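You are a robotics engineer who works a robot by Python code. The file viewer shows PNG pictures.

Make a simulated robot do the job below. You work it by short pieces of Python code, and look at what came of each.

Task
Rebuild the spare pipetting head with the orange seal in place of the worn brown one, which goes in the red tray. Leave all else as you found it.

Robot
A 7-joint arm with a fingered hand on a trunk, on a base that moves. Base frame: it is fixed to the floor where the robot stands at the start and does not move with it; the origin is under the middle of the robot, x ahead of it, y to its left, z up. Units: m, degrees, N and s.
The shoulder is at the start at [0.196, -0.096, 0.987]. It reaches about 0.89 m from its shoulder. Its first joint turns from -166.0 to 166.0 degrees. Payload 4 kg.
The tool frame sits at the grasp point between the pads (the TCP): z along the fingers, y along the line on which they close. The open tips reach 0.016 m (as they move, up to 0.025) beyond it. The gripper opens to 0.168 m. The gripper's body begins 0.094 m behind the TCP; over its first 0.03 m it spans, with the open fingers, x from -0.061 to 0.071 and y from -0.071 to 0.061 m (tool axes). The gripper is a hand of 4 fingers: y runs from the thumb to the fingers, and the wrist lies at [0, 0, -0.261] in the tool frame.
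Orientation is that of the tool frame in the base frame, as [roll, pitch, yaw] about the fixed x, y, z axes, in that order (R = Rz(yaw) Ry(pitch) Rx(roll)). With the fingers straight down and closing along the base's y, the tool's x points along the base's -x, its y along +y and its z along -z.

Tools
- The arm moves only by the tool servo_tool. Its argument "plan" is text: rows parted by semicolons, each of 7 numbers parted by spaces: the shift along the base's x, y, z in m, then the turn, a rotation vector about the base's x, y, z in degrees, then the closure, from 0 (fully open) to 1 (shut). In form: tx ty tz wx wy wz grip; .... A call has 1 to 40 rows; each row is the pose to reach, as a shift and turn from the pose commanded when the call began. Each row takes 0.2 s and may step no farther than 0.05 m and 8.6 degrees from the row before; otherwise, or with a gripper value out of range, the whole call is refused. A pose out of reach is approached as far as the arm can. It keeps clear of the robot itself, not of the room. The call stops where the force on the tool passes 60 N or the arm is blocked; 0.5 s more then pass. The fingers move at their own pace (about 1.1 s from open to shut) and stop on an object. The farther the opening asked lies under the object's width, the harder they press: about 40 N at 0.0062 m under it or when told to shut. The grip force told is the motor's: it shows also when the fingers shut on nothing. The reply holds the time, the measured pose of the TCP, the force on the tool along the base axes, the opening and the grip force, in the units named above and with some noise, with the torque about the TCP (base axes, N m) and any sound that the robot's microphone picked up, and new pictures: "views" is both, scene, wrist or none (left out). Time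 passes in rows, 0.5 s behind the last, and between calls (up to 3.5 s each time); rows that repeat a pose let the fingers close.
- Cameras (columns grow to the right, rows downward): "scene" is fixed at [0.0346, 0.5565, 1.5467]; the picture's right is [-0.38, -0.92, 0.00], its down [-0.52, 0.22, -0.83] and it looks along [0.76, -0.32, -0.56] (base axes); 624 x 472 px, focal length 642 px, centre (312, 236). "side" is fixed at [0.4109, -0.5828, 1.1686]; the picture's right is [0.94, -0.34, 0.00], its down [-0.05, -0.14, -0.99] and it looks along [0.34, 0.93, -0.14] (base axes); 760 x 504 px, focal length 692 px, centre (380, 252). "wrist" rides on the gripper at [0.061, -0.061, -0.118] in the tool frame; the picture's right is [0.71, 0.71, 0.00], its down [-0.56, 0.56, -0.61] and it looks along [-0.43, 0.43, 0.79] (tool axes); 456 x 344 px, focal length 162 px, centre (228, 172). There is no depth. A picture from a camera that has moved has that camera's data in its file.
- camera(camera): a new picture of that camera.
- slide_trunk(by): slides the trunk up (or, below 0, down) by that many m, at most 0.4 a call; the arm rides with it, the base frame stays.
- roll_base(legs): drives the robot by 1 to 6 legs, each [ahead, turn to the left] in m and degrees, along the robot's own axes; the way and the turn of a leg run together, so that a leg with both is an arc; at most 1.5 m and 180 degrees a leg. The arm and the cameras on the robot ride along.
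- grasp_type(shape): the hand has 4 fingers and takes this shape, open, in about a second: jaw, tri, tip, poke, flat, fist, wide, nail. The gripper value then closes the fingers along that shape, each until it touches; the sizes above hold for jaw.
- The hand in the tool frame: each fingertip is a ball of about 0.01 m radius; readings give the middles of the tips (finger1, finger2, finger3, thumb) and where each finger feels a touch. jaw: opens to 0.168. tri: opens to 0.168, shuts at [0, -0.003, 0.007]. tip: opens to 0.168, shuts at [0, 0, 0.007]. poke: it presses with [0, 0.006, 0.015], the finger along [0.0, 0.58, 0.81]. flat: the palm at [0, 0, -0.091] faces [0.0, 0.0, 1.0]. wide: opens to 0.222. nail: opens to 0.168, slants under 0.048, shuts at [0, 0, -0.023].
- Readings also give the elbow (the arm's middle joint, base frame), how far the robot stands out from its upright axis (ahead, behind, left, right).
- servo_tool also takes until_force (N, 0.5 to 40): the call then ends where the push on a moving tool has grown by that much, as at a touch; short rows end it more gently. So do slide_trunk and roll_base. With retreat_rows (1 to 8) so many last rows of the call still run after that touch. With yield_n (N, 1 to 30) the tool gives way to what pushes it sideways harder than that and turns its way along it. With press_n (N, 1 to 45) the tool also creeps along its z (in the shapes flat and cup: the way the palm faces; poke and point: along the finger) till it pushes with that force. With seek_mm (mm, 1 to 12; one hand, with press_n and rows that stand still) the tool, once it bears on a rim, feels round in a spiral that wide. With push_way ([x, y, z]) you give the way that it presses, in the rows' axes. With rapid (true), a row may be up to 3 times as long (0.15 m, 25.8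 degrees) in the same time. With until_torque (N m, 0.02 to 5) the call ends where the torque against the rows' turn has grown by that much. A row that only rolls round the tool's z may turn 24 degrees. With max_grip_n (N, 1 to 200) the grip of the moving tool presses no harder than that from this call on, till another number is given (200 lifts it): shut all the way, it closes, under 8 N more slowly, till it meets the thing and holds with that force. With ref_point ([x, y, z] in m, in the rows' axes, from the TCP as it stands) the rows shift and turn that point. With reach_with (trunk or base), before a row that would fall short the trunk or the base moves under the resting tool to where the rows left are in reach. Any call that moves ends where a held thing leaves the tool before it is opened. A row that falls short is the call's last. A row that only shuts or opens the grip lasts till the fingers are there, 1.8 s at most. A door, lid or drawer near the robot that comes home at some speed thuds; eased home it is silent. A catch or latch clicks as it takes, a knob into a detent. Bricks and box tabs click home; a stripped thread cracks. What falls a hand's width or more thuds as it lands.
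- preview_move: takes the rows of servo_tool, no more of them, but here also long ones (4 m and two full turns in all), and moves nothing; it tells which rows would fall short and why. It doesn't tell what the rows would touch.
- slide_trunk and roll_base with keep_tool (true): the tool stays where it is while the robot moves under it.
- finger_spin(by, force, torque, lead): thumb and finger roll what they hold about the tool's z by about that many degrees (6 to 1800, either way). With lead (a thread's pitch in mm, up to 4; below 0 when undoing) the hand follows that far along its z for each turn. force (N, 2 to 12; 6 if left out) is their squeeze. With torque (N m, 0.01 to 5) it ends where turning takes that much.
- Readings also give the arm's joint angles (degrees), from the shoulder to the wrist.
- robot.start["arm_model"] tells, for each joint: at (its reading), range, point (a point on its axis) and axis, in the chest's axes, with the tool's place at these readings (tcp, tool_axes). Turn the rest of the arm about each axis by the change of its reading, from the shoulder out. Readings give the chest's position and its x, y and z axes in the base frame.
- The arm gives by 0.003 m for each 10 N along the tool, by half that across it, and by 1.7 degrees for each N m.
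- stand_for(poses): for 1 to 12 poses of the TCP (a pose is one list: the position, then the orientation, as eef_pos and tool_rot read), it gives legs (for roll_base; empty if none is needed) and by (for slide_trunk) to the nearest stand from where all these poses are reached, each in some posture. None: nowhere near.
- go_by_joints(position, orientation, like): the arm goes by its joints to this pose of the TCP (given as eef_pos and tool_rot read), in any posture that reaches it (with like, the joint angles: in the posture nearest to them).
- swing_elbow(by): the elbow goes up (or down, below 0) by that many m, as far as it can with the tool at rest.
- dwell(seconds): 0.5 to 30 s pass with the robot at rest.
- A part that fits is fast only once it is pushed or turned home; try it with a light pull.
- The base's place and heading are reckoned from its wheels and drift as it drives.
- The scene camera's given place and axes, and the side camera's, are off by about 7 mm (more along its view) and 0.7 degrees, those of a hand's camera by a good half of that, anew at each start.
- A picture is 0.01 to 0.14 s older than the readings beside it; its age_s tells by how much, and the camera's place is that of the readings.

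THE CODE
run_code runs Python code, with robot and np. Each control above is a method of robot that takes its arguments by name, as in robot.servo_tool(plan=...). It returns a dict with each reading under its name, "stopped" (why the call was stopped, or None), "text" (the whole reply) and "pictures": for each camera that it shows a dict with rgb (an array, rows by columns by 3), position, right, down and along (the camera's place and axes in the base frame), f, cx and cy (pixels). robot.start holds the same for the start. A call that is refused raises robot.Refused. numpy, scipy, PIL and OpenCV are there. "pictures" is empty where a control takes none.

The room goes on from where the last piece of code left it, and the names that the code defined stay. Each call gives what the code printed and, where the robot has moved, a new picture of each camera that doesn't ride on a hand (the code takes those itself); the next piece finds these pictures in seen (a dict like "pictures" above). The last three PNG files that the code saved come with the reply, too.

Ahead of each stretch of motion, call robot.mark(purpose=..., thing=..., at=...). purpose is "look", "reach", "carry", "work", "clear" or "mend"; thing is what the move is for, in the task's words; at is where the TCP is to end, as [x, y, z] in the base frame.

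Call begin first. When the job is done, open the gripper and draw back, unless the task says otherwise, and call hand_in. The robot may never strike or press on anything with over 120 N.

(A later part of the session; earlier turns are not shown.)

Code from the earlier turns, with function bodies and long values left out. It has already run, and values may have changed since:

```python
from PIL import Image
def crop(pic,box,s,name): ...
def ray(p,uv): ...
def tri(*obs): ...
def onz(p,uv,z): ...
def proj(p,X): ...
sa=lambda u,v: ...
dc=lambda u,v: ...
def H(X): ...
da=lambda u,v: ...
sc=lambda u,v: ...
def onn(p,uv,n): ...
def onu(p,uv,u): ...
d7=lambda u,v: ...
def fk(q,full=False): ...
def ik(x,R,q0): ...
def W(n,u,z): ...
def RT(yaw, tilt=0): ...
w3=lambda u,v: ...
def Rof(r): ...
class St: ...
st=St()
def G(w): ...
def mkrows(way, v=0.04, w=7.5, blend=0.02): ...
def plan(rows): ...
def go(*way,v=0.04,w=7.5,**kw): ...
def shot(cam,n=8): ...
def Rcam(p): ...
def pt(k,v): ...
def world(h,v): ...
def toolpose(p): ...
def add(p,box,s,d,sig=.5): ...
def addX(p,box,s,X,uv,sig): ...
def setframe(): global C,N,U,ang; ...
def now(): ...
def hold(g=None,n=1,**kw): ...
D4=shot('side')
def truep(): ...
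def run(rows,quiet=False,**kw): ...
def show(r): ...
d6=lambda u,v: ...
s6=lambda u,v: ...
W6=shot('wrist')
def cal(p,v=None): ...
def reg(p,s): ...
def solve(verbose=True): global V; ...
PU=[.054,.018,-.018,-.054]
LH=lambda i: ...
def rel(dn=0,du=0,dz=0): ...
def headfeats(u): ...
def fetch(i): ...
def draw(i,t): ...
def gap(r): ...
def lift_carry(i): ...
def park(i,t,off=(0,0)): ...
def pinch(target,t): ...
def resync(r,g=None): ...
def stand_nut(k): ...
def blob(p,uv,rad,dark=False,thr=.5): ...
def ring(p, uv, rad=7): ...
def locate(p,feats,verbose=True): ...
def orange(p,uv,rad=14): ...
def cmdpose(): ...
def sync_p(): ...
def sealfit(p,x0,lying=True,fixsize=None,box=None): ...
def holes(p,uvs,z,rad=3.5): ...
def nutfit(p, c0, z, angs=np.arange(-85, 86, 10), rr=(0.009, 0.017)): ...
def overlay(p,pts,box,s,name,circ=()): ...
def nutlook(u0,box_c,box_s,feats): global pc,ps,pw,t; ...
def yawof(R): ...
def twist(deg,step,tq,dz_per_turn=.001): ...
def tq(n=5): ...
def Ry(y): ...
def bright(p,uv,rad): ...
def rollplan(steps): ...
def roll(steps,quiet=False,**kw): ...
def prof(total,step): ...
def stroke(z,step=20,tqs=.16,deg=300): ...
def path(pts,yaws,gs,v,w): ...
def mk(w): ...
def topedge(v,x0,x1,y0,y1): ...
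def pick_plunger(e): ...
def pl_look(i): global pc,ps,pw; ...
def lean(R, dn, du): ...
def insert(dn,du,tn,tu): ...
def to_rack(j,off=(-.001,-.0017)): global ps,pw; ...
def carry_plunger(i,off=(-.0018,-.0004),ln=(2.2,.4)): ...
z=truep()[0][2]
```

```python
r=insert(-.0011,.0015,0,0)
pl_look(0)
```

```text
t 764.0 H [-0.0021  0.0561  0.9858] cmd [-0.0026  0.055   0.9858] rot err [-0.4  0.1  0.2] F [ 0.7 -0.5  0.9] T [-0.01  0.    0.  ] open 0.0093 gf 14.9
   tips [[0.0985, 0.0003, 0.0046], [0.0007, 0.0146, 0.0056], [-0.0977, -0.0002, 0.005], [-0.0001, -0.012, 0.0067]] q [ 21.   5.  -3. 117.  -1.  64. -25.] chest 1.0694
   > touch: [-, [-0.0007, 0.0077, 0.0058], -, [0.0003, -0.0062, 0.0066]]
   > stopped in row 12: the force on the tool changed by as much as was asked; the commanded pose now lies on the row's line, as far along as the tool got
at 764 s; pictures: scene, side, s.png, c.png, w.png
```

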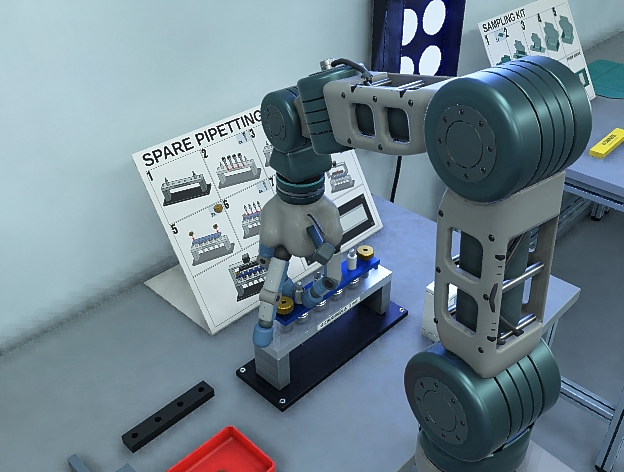

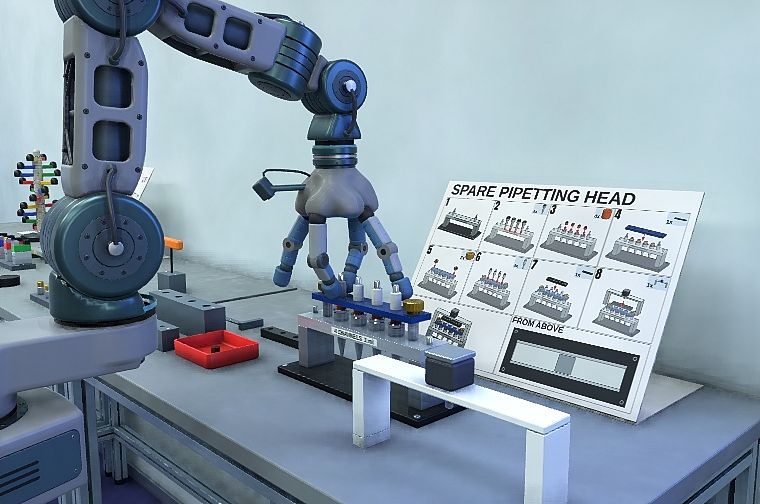

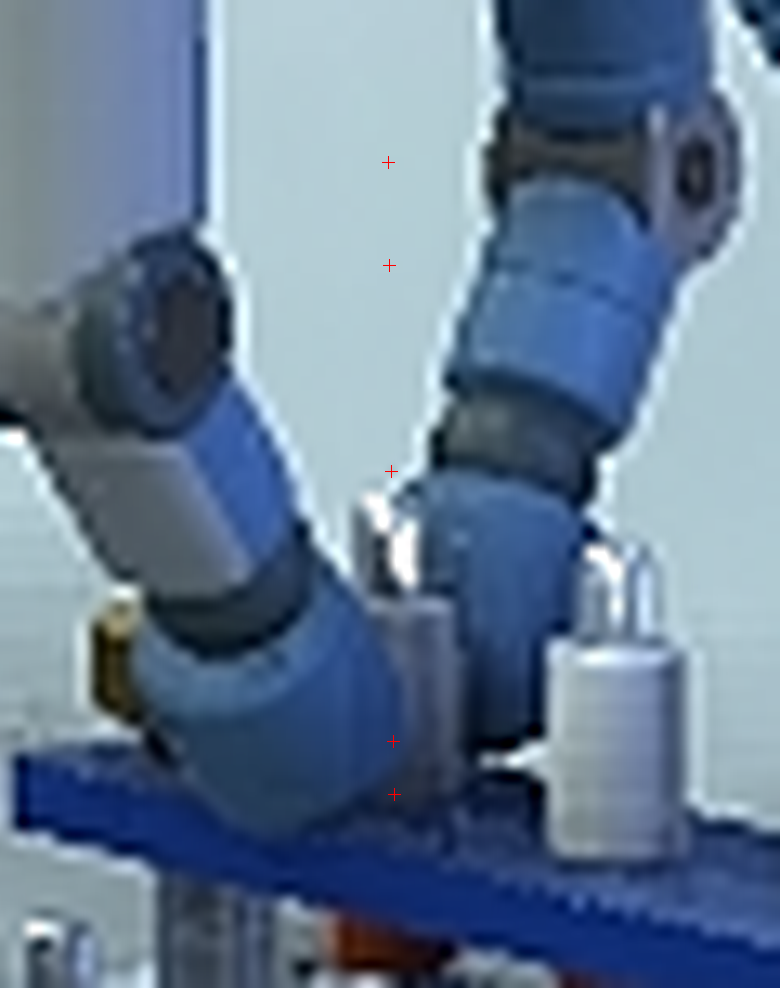

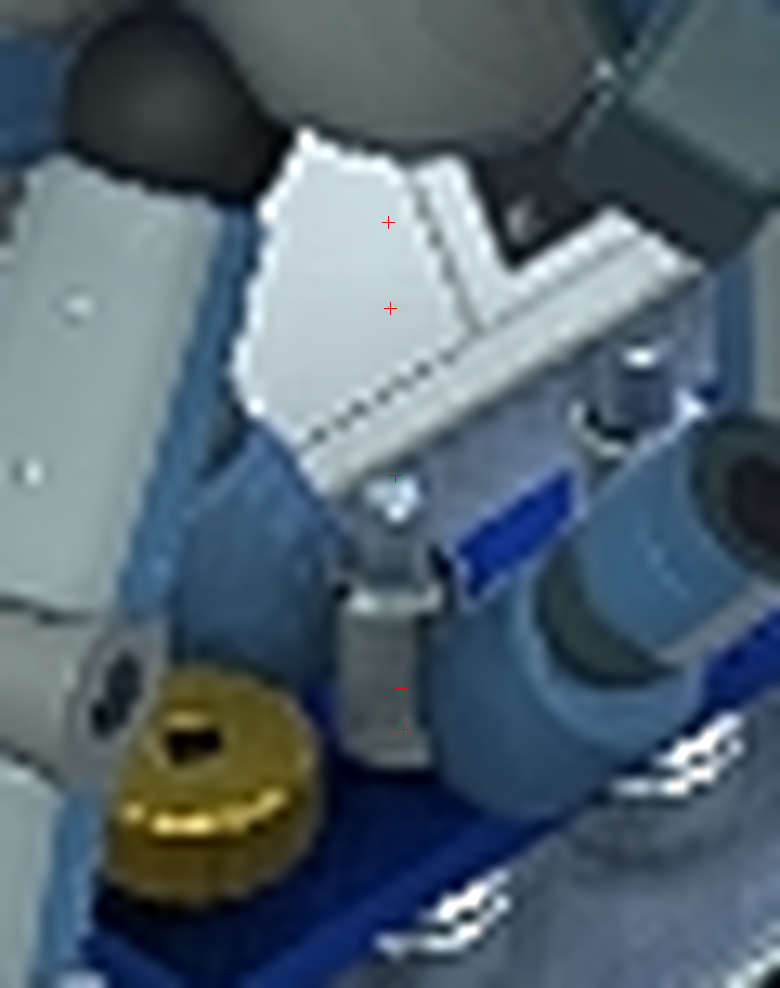

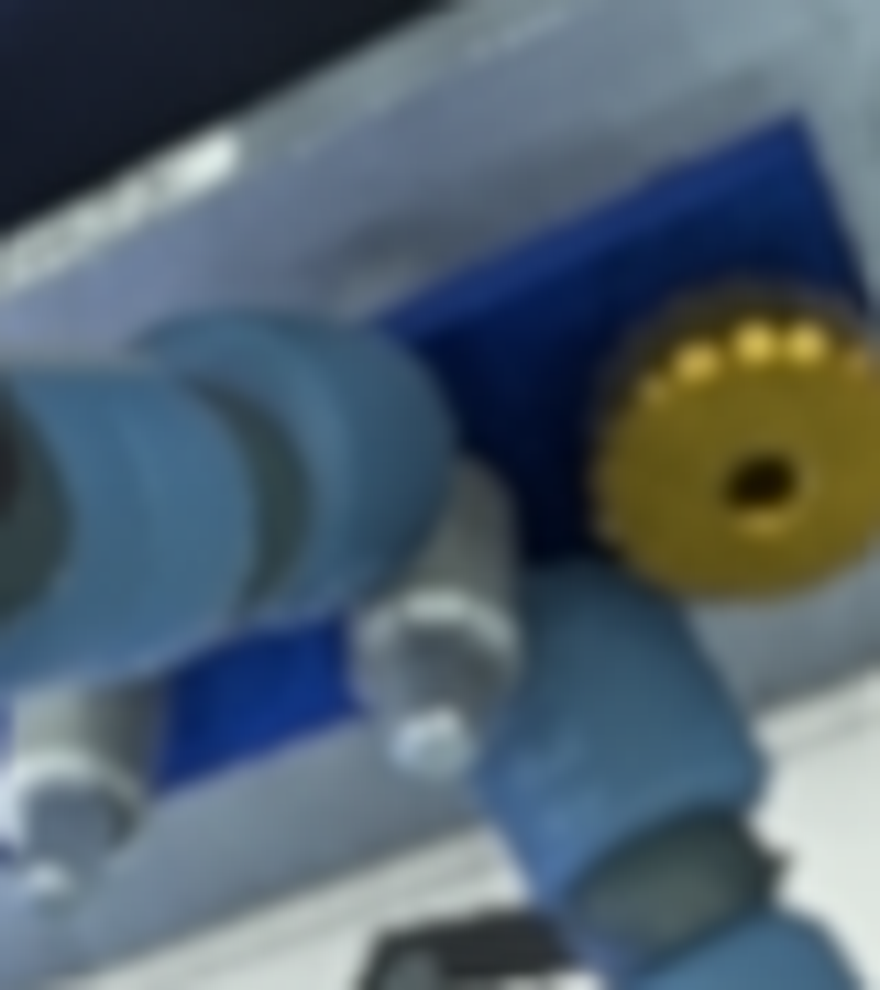

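```python
h=H(st.p)
robot.mark(purpose='clear',thing='plunger',at=list(map(float,W(h[0],h[1],1.03))))
hold(G(.028),1,quiet=True)
go((W(h[0],h[1],1.028),None,None),v=.02,quiet=True)
robot.mark(purpose='reach',thing='black yoke',at=list(map(float,W(.0505,.25,.868))))
r=go((W(.015,.14,1.035),RT(-63),None),(W(.045,.24,1.005),RT(-48),None),(W(.0503,.2495,.965),RT(-45),None,.03),v=.04,quiet=True)
r=robot.grasp_type(shape='jaw');st.g=0;st.last=r
rows=mkrows([(W(.0503,.2495,.925),None,G(.06),.02),(W(.0503,.2495,.897),None,None,.016)])
r=run(rows)
pw=shot('wrist');ps=shot('side',12)
crop(pw,(0,0,456,344),2.2,'w.png');crop(W6,(0,0,456,344),2.2,'w0.png');crop(ps,(305,255,445,345),7.5,'s.png')
```

```text
t 771.6 H [0.0499 0.2504 0.8969] cmd [0.0503 0.2495 0.897 ] rot err [-0.2 -0.1 -0.1] F [-0.6 -0.2 -1. ] T [ 0.01  0.03 -0.01] open 0.0623 gf 2.5
   tips [[0.0407, -0.0006, 0.006], [0.0, 0.041, 0.0069], [-0.0405, 0.0006, 0.0075], [0.0, -0.0398, 0.0064]] q [  6.  -6.  20. 107.   0.  53. -28.] chest 1.0694
at 772 s; pictures: scene, side, w.png, w0.png, s.png
```

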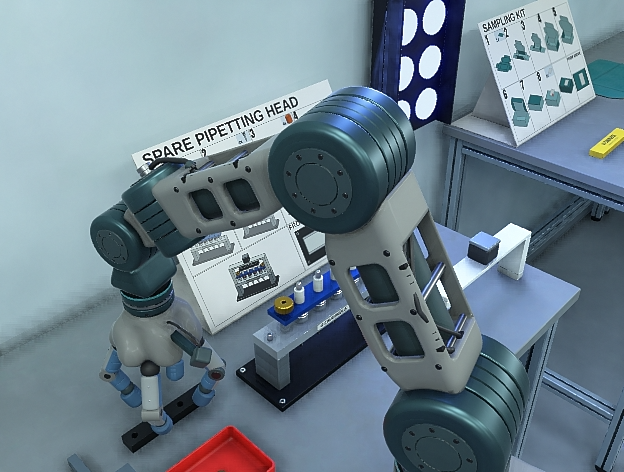

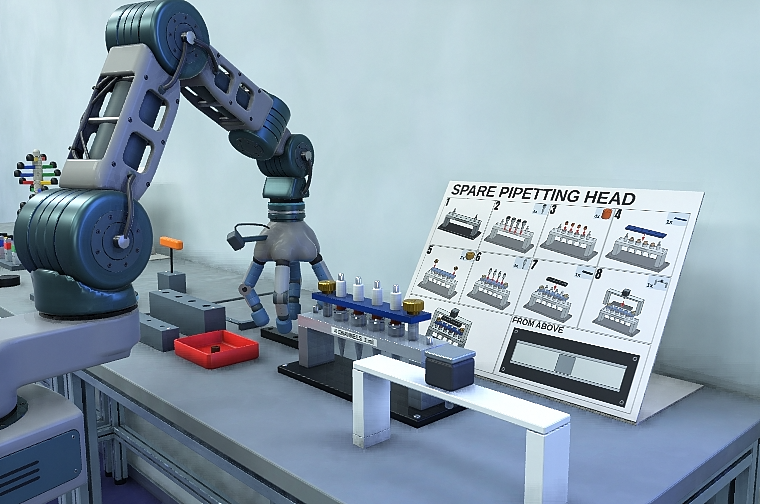

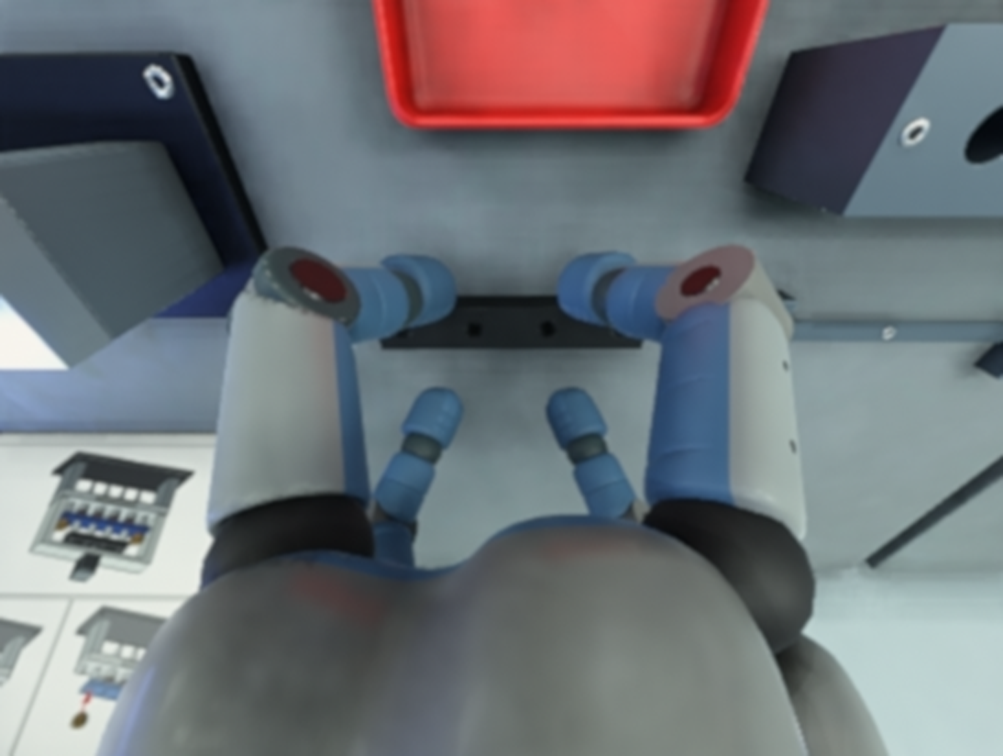

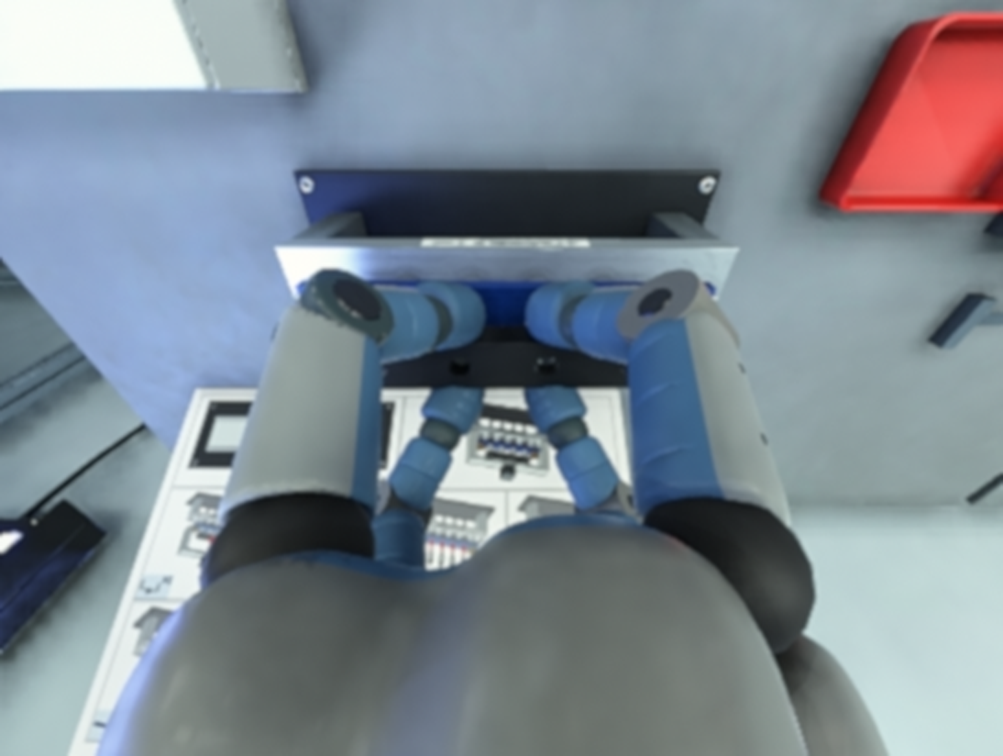

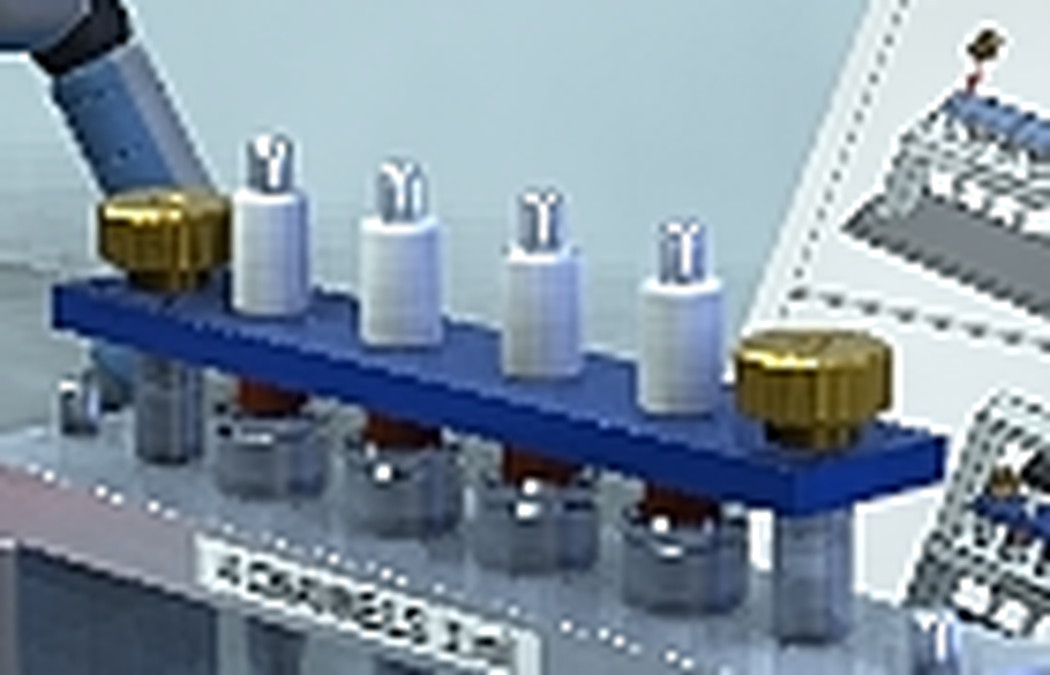

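```python
B=holes(pw,[(474/2.2,329/2.2),(547/2.2,329/2.2)],.863)
print('W6',H(toolpose(W6)[0]));A=holes(W6,[(460/2.2,367/2.2),(546/2.2,367/2.2)],toolpose(W6)[0][2]-.001,4)
print(locate(W6,[('screwFL',5,0),('screwFR',5,0)]))
a=pw['rgb'].astype(float);Image.fromarray(np.clip(a*3,0,255).astype('uint8')).crop((160,120,310,175)).resize((1500,550),Image.LANCZOS).save('w.png')
```

```text
[215.82 150.  ] [ 0.0023 -0.0146 -0.0339]
[249.05 149.65] [ 0.0018  0.0214 -0.0339]
W6 [ 0.0012 -0.0001  1.0053]
[208.96 168.06] [ 0.0023 -0.0185 -0.001 ]
[249.04 168.23] [ 0.0022  0.0185 -0.001 ]
located [ 0.0008 -0.0002  1.005 ] read [ 0.0012 -0.0001  1.0053] drot [-0.    0.01 -0.07] res [-0.   0.   0.  -0.1]
[ 0.0008 -0.0002  1.005 ]
at 772 s; pictures: w.png
```

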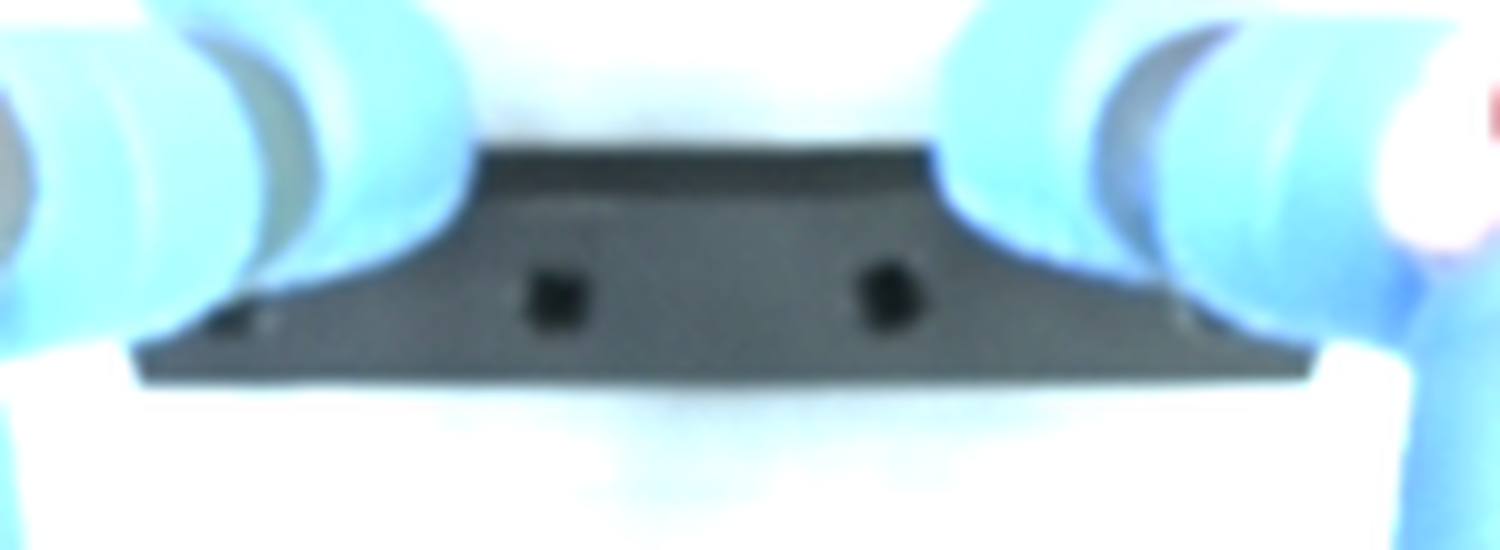

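```python
a=rel(.0015,.0029,-.016);p=a.copy();p[2]=.8683
r=go((a,None,G(.056),.01),(p,None,None,.006),until_force=3)
p=st.p.copy()
r=run([(p,st.R,1.),(p,st.R,1.)],max_grip_n=16)
pw=shot('wrist');x=toolpose(pw)[0]
A=holes(pw,[(460/2.2,362/2.2),(546/2.2,362/2.2)],.863,4)
a=pw['rgb'].astype(float);Image.fromarray(np.clip(a*2.2,0,255).astype('uint8')).crop((160,120,310,195)).resize((1200,600),Image.LANCZOS).save('w.png')
```

```text
t 773.3 H [0.0522 0.2533 0.8691] cmd [0.0518 0.2524 0.8683] rot err [-0.2 -0.1 -0. ] F [-1.2 -0.1  0.8] T [ 0.01 -0.01 -0.01] open 0.0565 gf 0.2
   tips [[0.0383, -0.0005, 0.0071], [0.0002, 0.0382, 0.0061], [-0.0374, -0.0003, 0.0062], [0.0003, -0.0376, 0.0061]] q [  6.  -6.  24. 108.   0.  48. -28.] chest 1.0694
t 774.9 H [0.0521 0.2532 0.869 ] cmd [0.0518 0.2524 0.8683] rot err [-0.2 -0.1 -0. ] F [ 0.3 -0.3  0.6] T [-0.02 -0.   -0.04] open 0.036 gf 15.7
   tips [[0.0247, 0.0002, 0.0057], [-0.0002, 0.0284, 0.0059], [-0.0283, 0.0, 0.0058], [0.0006, -0.0239, 0.006]] q [  6.  -6.  24. 108.   0.  48. -28.] chest 1.0694
   > mean force: [-0.01, 0.01, 0.24]
   > touch: [[0.0199, 0.0043, 0.0065], [0.0041, 0.0235, 0.006], [-0.0241, -0.0046, 0.006], [-0.0056, -0.0204, 0.0061]]
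[210.86 163.86] [ 0.001  -0.0172 -0.006 ]
[249.22 164.31] [ 0.0014  0.0191 -0.006 ]
at 775 s; pictures: scene, side, w.png
```

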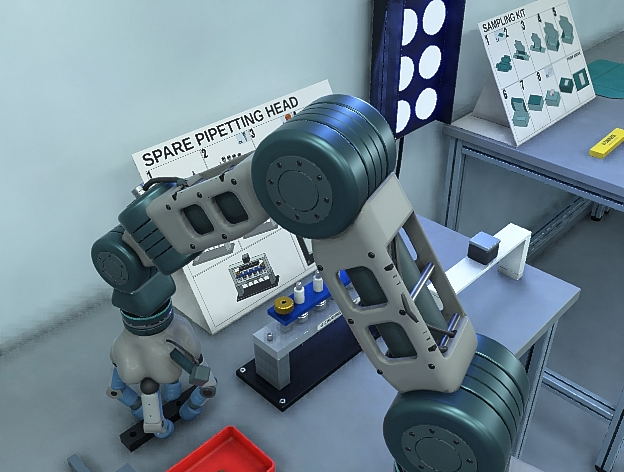

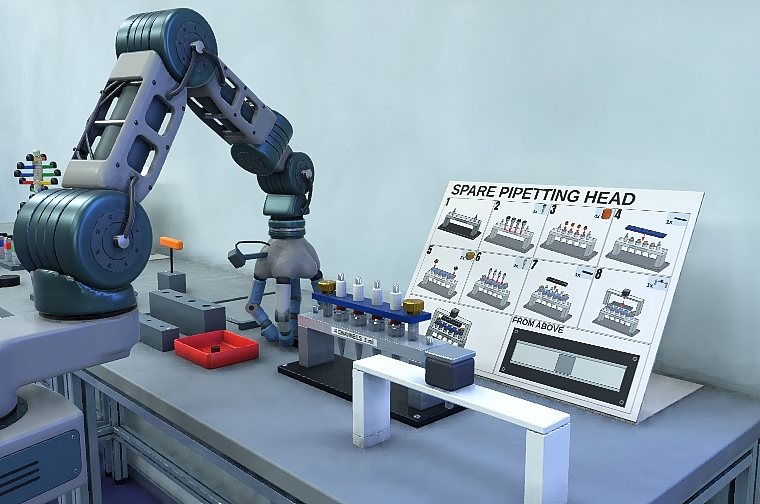

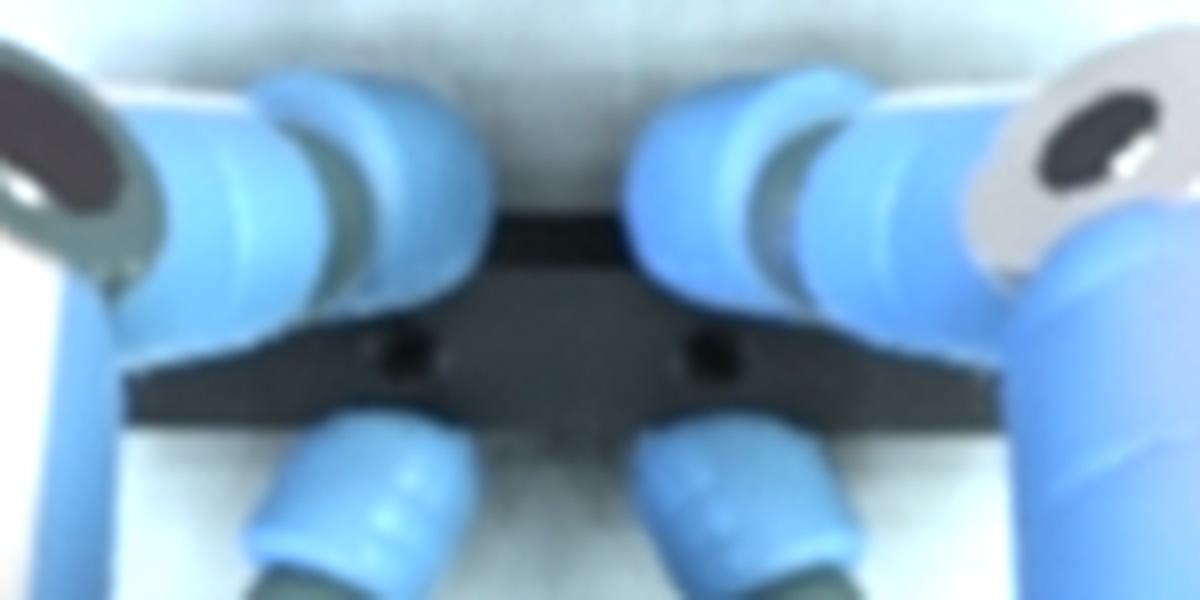

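```python
robot.mark(purpose='carry',thing='black yoke',at=list(map(float,W(0,0,1.009))))
r=go((rel(0,0,.008),None,None,.004),(rel(0,0,.03),None,None,.012))
assert r['opening']>.03 and not r['stopped']
rows=mkrows([(W(.045,.245,.97),None,None,.03),(W(.02,.19,1.042),None,None),(W(-.002,.015,1.045),None,None),(W(-.0022,-.0014,1.038),None,None,.015),(W(-.0022,-.0014,1.0255),None,None,.01)],v=.035)
print(robot.preview_move(plan=plan(rows))['text'][:30],len(rows))
r=run(rows)
pw=shot('wrist');ps=shot('side',12);pc=shot('scene',12)
t=locate(pw,[('screwFL',5,0),('screwFR',5,0)])
A=holes(pw,[(460/2.2,362/2.2),(546/2.2,362/2.2)],toolpose(pw)[0][2]-.006,4)
a=pw['rgb'].astype(float);Image.fromarray(np.clip(a*1.8,0,255).astype('uint8')).crop((160,120,310,195)).resize((1200,600),Image.LANCZOS).save('w.png')
zt=t[2]-.006
overlay(ps,[W(0,u,z) for u in PU for z in(1.001,zt)],(320,245,420,315),11,'s.png')
overlay(pc,[W(0,u,z) for u in PU for z in(1.001,zt)],(275,215,385,305),10,'c.png')
```

```text
t 776.4 H [0.0529 0.2537 0.8985] cmd [0.0518 0.2524 0.8983] rot err [-0.1 -0.2  0.1] F [-0.1 -0.1 -0.3] T [-0.02  0.01  0.  ] open 0.0361 gf 16.0
   tips [[0.0247, 0.0002, 0.0057], [-0.0002, 0.0284, 0.0059], [-0.0283, 0.0, 0.0058], [0.0006, -0.0239, 0.006]] q [  6.  -6.  20. 106.   0.  53. -28.] chest 1.0694
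   > touch: [[0.0197, 0.0048, 0.0059], [0.0048, 0.0227, 0.0062], [-0.0241, -0.0056, 0.0068], [-0.0053, -0.02, 0.0064]]
every row is in reach
fingerti 14
t 779.8 H [-0.0001 -0.0013  1.0276] cmd [-0.0022 -0.0014  1.0255] rot err [-0.1 -0.1  0. ] F [ 0.6  0.6 -0.4] T [ 0.03  0.03 -0.01] open 0.0361 gf 16.1
   tips [[0.0247, 0.0002, 0.0057], [0.0003, 0.0271, 0.0061], [-0.0283, 0.0, 0.0058], [0.0006, -0.0239, 0.006]] q [ 31.  -1.  -1. 107.   1.  74. -59.] chest 1.0694
   > touch: [[0.0197, 0.0051, 0.0058], [0.0043, 0.023, 0.0061], [-0.0235, -0.0045, 0.0063], [-0.0034, -0.0203, 0.0058]]
located [-0.0007 -0.0026  1.0271] read [-0.0001 -0.0013  1.0276] drot [-0.05  0.   -0.25] res [-0.1  0.2 -0.  -0.3]
[210.82 164.17] [ 0.0014 -0.0172 -0.006 ]
[249.82 164.15] [ 0.0012  0.0196 -0.006 ]
at 780 s; pictures: scene, side, w.png, s.png, c.png
```

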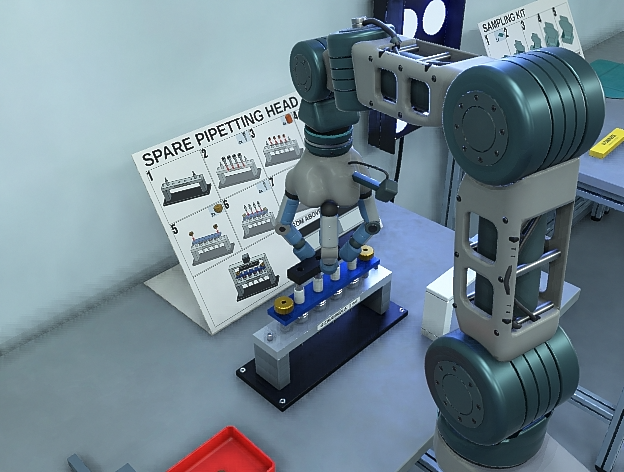

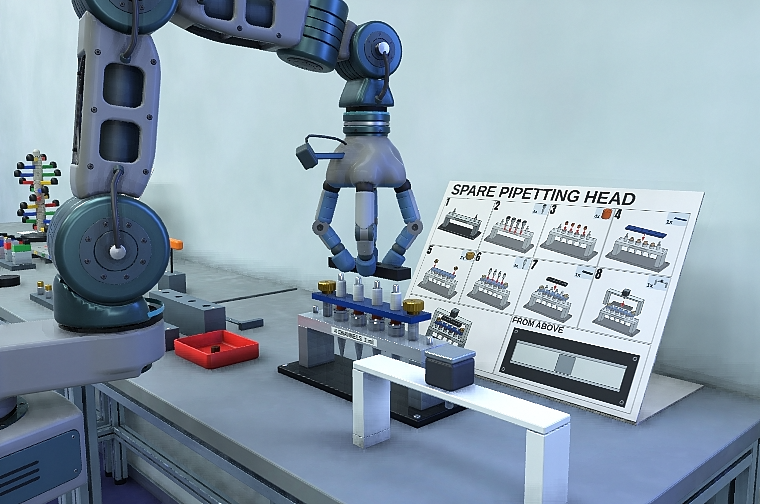

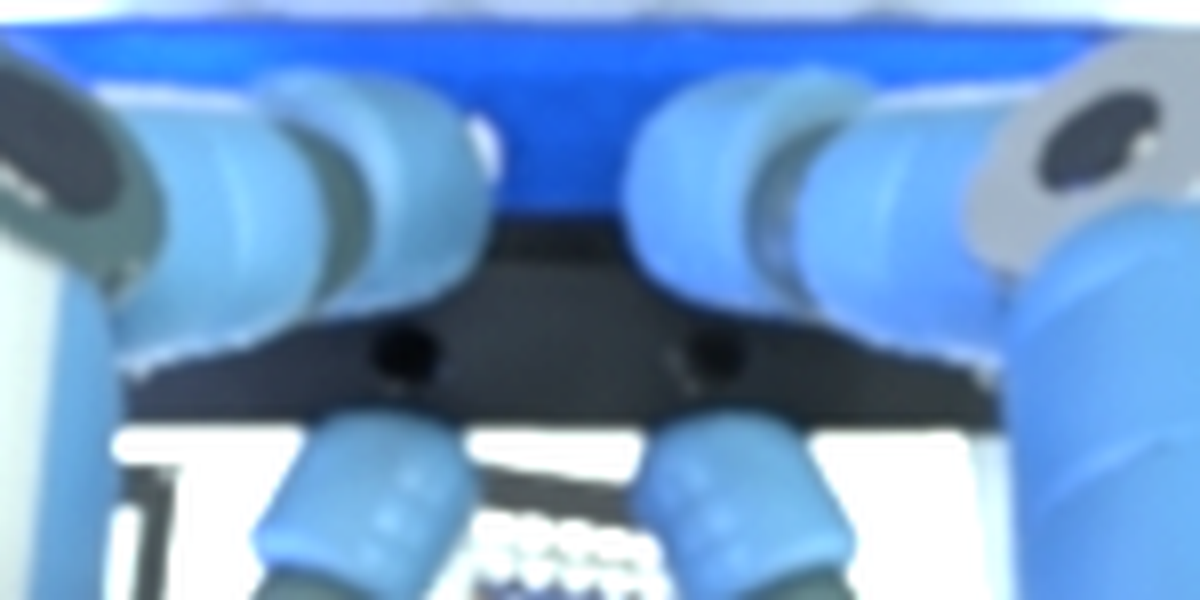

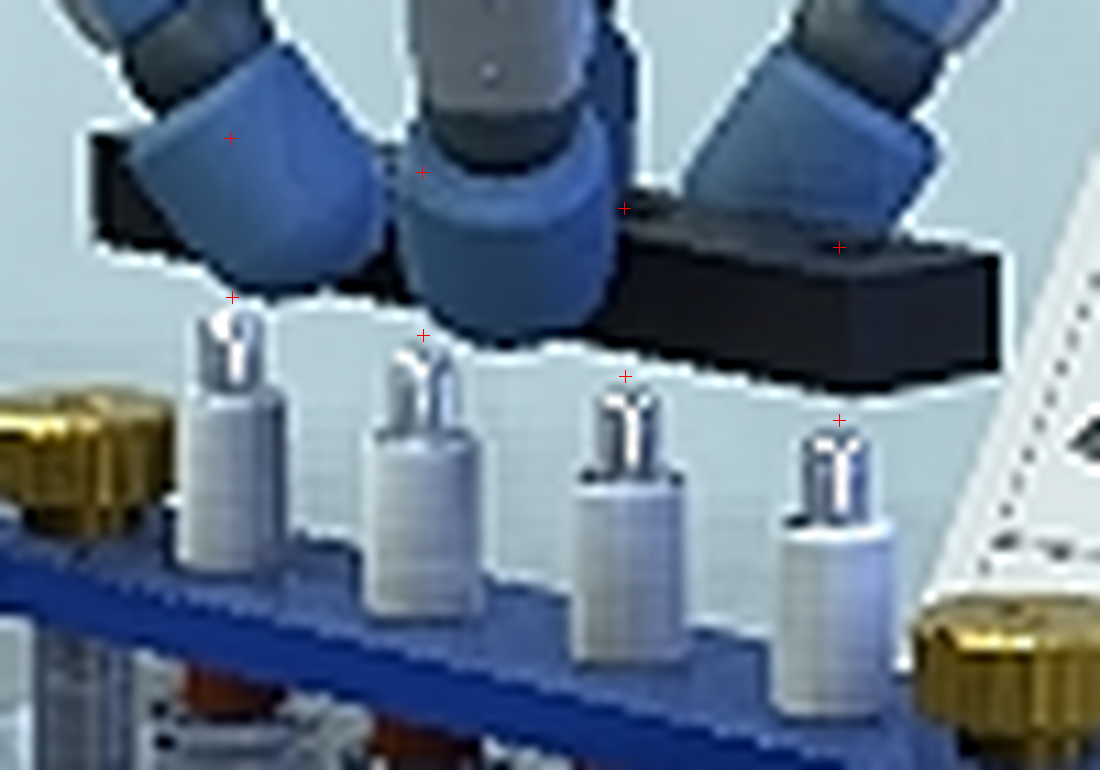

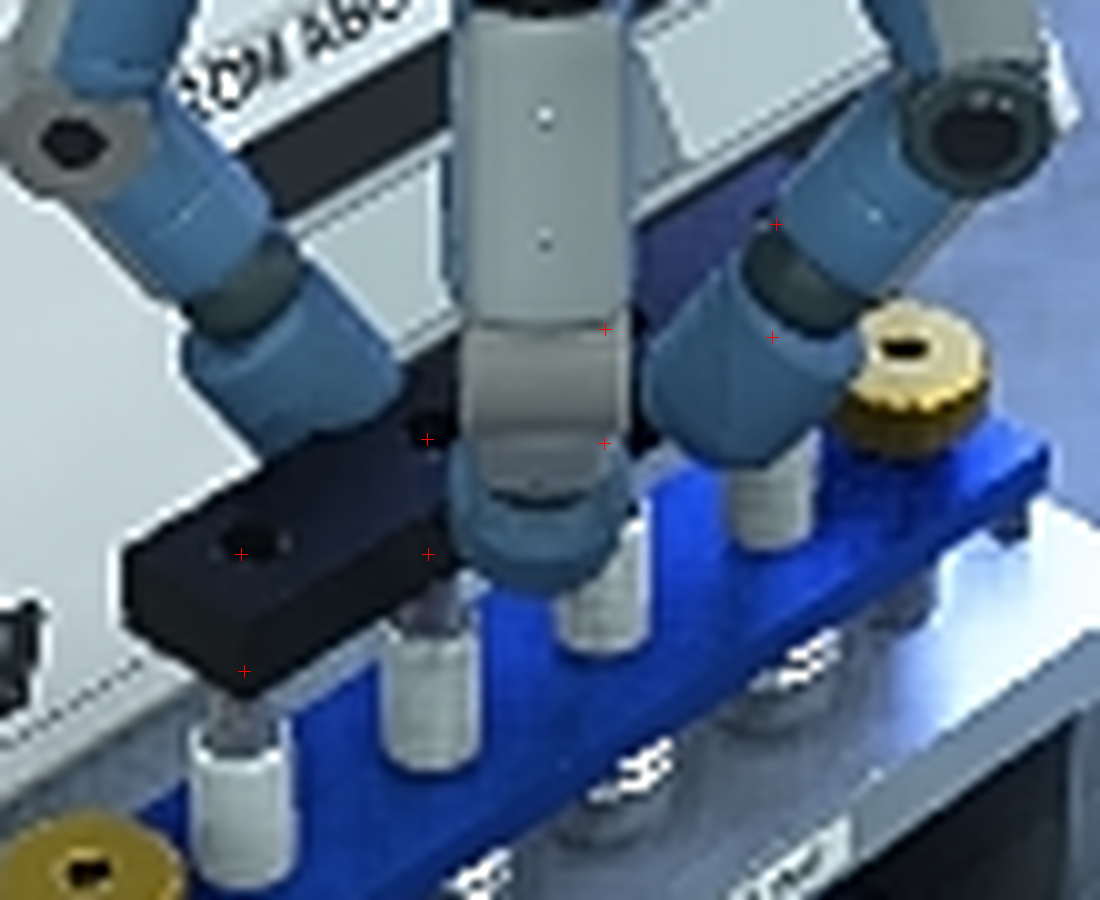

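```python
a=rel(-.0004,.0012,-.003);b=a.copy();b[2]=1.0045
r=go((a,None,None,.003),(b,None,None,.002),until_force=4)
pw=shot('wrist');ps=shot('side',12);pc=shot('scene',12)
t=locate(pw,[('screwFL',5,0),('screwFR',5,0)])
Image.fromarray(np.vstack([np.asarray(Image.fromarray(v['rgb']).crop((310,255,430,315)).resize((1080,540),Image.LANCZOS)) for v in (ps,D4)])).save('t.png')
```

```text
t 782.7 H [-0.0007  0.0005  1.0094] cmd [-0.0026 -0.0002  1.0094] rot err [-0.2 -0.2  0.1] F [-0.5 -0.2  0.9] T [-0.04 -0.   -0.01] open 0.0361 gf 16.9
   tips [[0.0247, 0.0002, 0.0057], [0.0008, 0.0268, 0.0045], [-0.0283, 0.0, 0.0058], [0.0006, -0.0239, 0.006]] q [ 30.  -1.  -0. 110.   1.  70. -59.] chest 1.0694
   > touch: [[0.0205, 0.005, 0.0061], [0.0035, 0.0225, 0.0059], [-0.0227, -0.0044, 0.0051], [-0.004, -0.0198, 0.0055]]
   > stopped in row 12: the force on the tool changed by as much as was asked; the commanded pose now lies on the row's line, as far along as the tool got
located [-0.0017 -0.0002  1.0091] read [-0.0007  0.0005  1.0094] drot [-0.03  0.03 -0.14] res [-0.   0.1 -0.  -0.2]
at 783 s; pictures: scene, side, t.png
```

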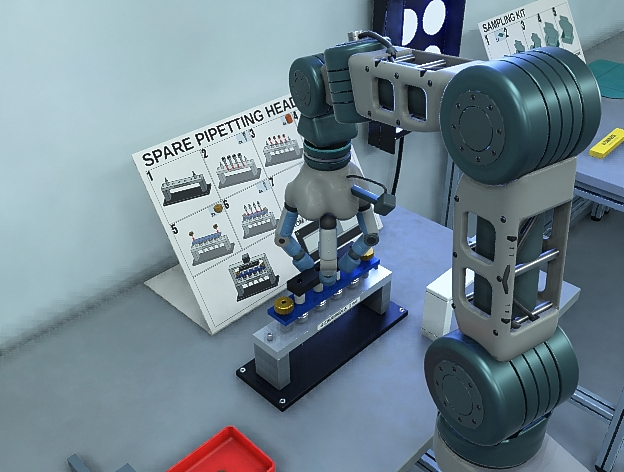

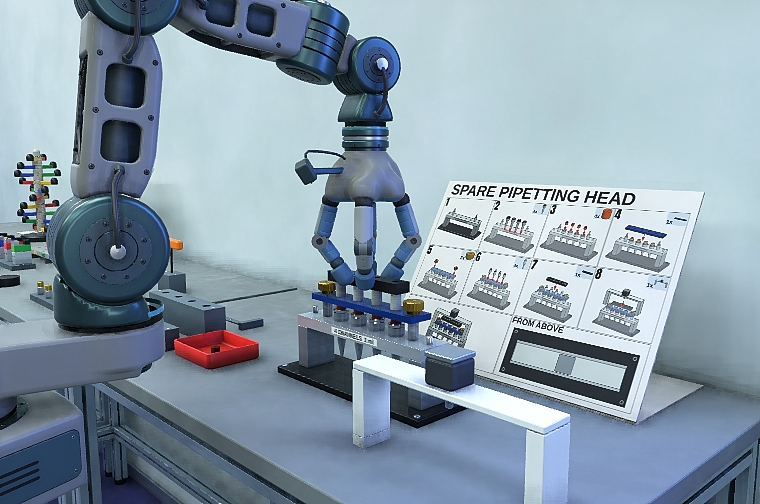

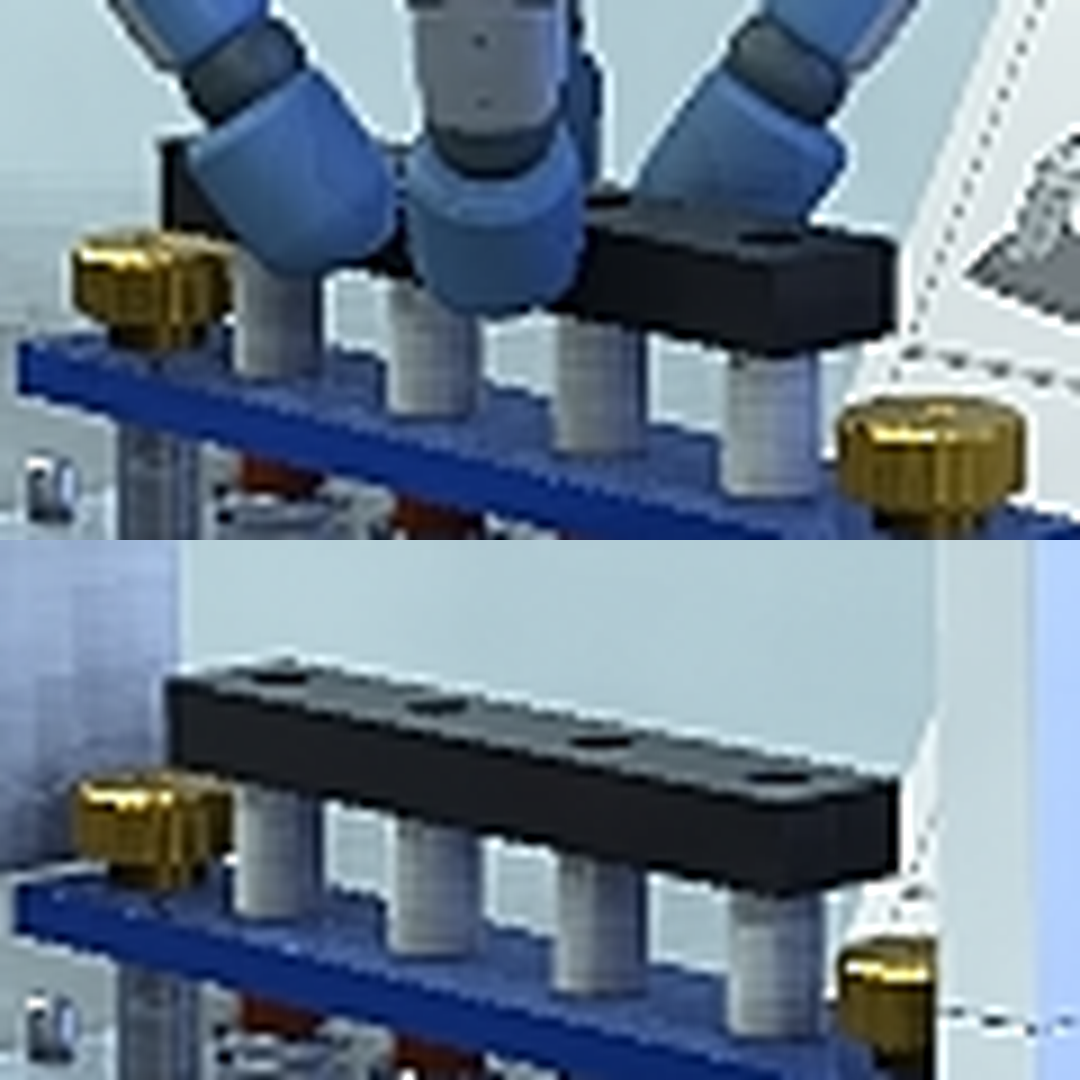

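```python
robot.mark(purpose='clear',thing='black yoke',at=list(map(float,rel(0,0,.035))))
hold(G(.058),1,quiet=True)
go((rel(0,0,.032),None,None),v=.018,quiet=True)
robot.mark(purpose='reach',thing='white bridge',at=list(map(float,W(-.1093,-.24,.966))))
rows=mkrows([(W(-.03,-.06,1.052),RT(-34),None),(W(-.10,-.22,1.04),RT(-3),None),(W(-.1103,-.2405,1.022),RT(0),None,.02),(W(-.1103,-.2405,1.002),None,None,.015)],v=.04)
print(robot.preview_move(plan=plan(rows))['text'][:30],len(rows))
r=run(rows)
pw=shot('wrist');ps=shot('side',12);pc=shot('scene',12)
crop(pw,(0,0,456,344),2.2,'w.png');crop(ps,(330,230,600,504),3.6,'s.png')
wp=[(k,H(toolpose(v)[0]).round(4),round(yawof(toolpose(v)[1]),1)) for k,v in globals().items() if isinstance(v,dict) and 'rgb' in v and v['rgb'].shape[1]==456 and 'position' in v];print(wp)
```

```text
every row is in reach
fingerti 10
t 787.5 H [-0.1091 -0.2403  1.0005] cmd [-0.1103 -0.2405  1.002 ] rot err [ 0.2 -0.   0.2] F [-0.3  0.1 -0.3] T [ 0.03 -0.03 -0.02] open 0.0596 gf 0.0
   tips [[0.0384, -0.0007, 0.006], [0.0002, 0.0386, 0.007], [-0.0385, 0.0005, 0.0057], [-0.0006, -0.0386, 0.0067]] q [  64.   -4.    5.  105.   -0.   70. -133.] chest 1.0694
[('W0', array([-0.3614,  0.0389,  1.1053]), np.float64(-23.5)), ('W1', array([-0.2401,  0.3591,  1.1047]), np.float64(17.0)), ('W2', array([-0.0084, -0.0165,  1.1051]), np.float64(-0.8)), ('c', array([-0.1105,  0.5248,  0.9401]), np.float64(-73.3)), ('W3', array([0.0024, 0.0008, 1.0501]), np.float64(-0.3)), ('W5', array([ 0.0015, -0.0001,  1.0056]), np.float64(-44.9)), ('W6', array([ 0.0012, -0.0001,  1.0053]), np.float64(-44.9)), ('W7', array([0.0011, 0.0002, 1.0325]), np.float64(-44.8)), ('W8', array([0.0518, 0.2535, 0.8732]), np.float64(-44.8)), ('W9', array([0.0523, 0.2512, 0.8676]), np.float64(-44.8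)), ('W10', array([-0.0002,  0.0559,  1.0509]), np.float64(-90.2)), ('W11', array([0.0005, 0.0552, 0.9884]), np.float64(-73.0)), ('Wg', array([0.2501, 0.2208, 0.8691]), np.float64(-45.1)), ('W12', array([0.001 , 0.0546, 1.0364]), np.float64(-73.0)), ('W13', array([-0.1103,  0.378 ,  0.9392]), np.float64(-72.9)), ('W14', array([-0.1099,  0.3741,  0.903 ]), np.float64(-73.0)), ('Wa', array([-0.0764,  0.2664,  0.8882]), np.float64(-44.7)), ('Wb', array([-0.1094,  0.5259,  0.9389]), np.float64(-72.9)), ('Wn', array([0.1414, 0.2723, 0.8683]), np.float64(-90.0)), ('Wp0', array([0.0007, 0.0023, 0.9709]), np.float64(-45.2)), ('Wp1', array([ 0.0003, -0.0003,  1.0018]), np.float64(-45.2)), ('Wr', array([0.0596, 0.4493, 0.8878]), np.float64(-45.1)), ('cw', array([ 0.0008, -0.0177,  0.975 ]), np.float64(-44.9)), ('Ws1', array([0.2715, 0.2112, 0.8958]), np.float64(-44.7)), ('Ws2', array([0.2925, 0.2117, 0.8716]), np.float64(-44.7)), ('Ws3', array([0.2928, 0.2118, 0.8716]), np.float64(-44.7)), ('Ws4', array([0.2806, 0.2125, 0.8725]), np.float64(-44.6)), ('Ws5', array([0.2601, 0.2126, 0.8715]), np.float64(-44.7)), ('Ws6', array([0.2632, 0.2128, 0.8715]), np.float64(-44.7)), ('Ws7', array([0.2213, 0.214 , 0.8699]), np.float64(-44.7)), ('Ws8', array([0.2274, 0.2131, 0.874 ]), np.float64(-44.9)), ('Wm', array([0.2287, 0.214 , 0.8709]), np.float64(-51.0)), ('Ws9', array([0.2458, 0.2121, 0.8785]), np.float64(-50.9)), ('Ws10', array([0.2391, 0.2138, 0.8883]), np.float64(-45.0)), ('Ws11', array([0.244 , 0.2175, 0.8727]), np.float64(-72.7)), ('pw', array([-0.1091, -0.2403,  1.0005]), np.float64(0.2)), ('pw0', array([0.0007, 0.0834, 0.9859]), np.float64(175.4)), ('pw1', array([-0.0004,  0.0839,  0.9859]), np.float64(105.6))]
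at 787 s; pictures: scene, side, w.png, s.png
```

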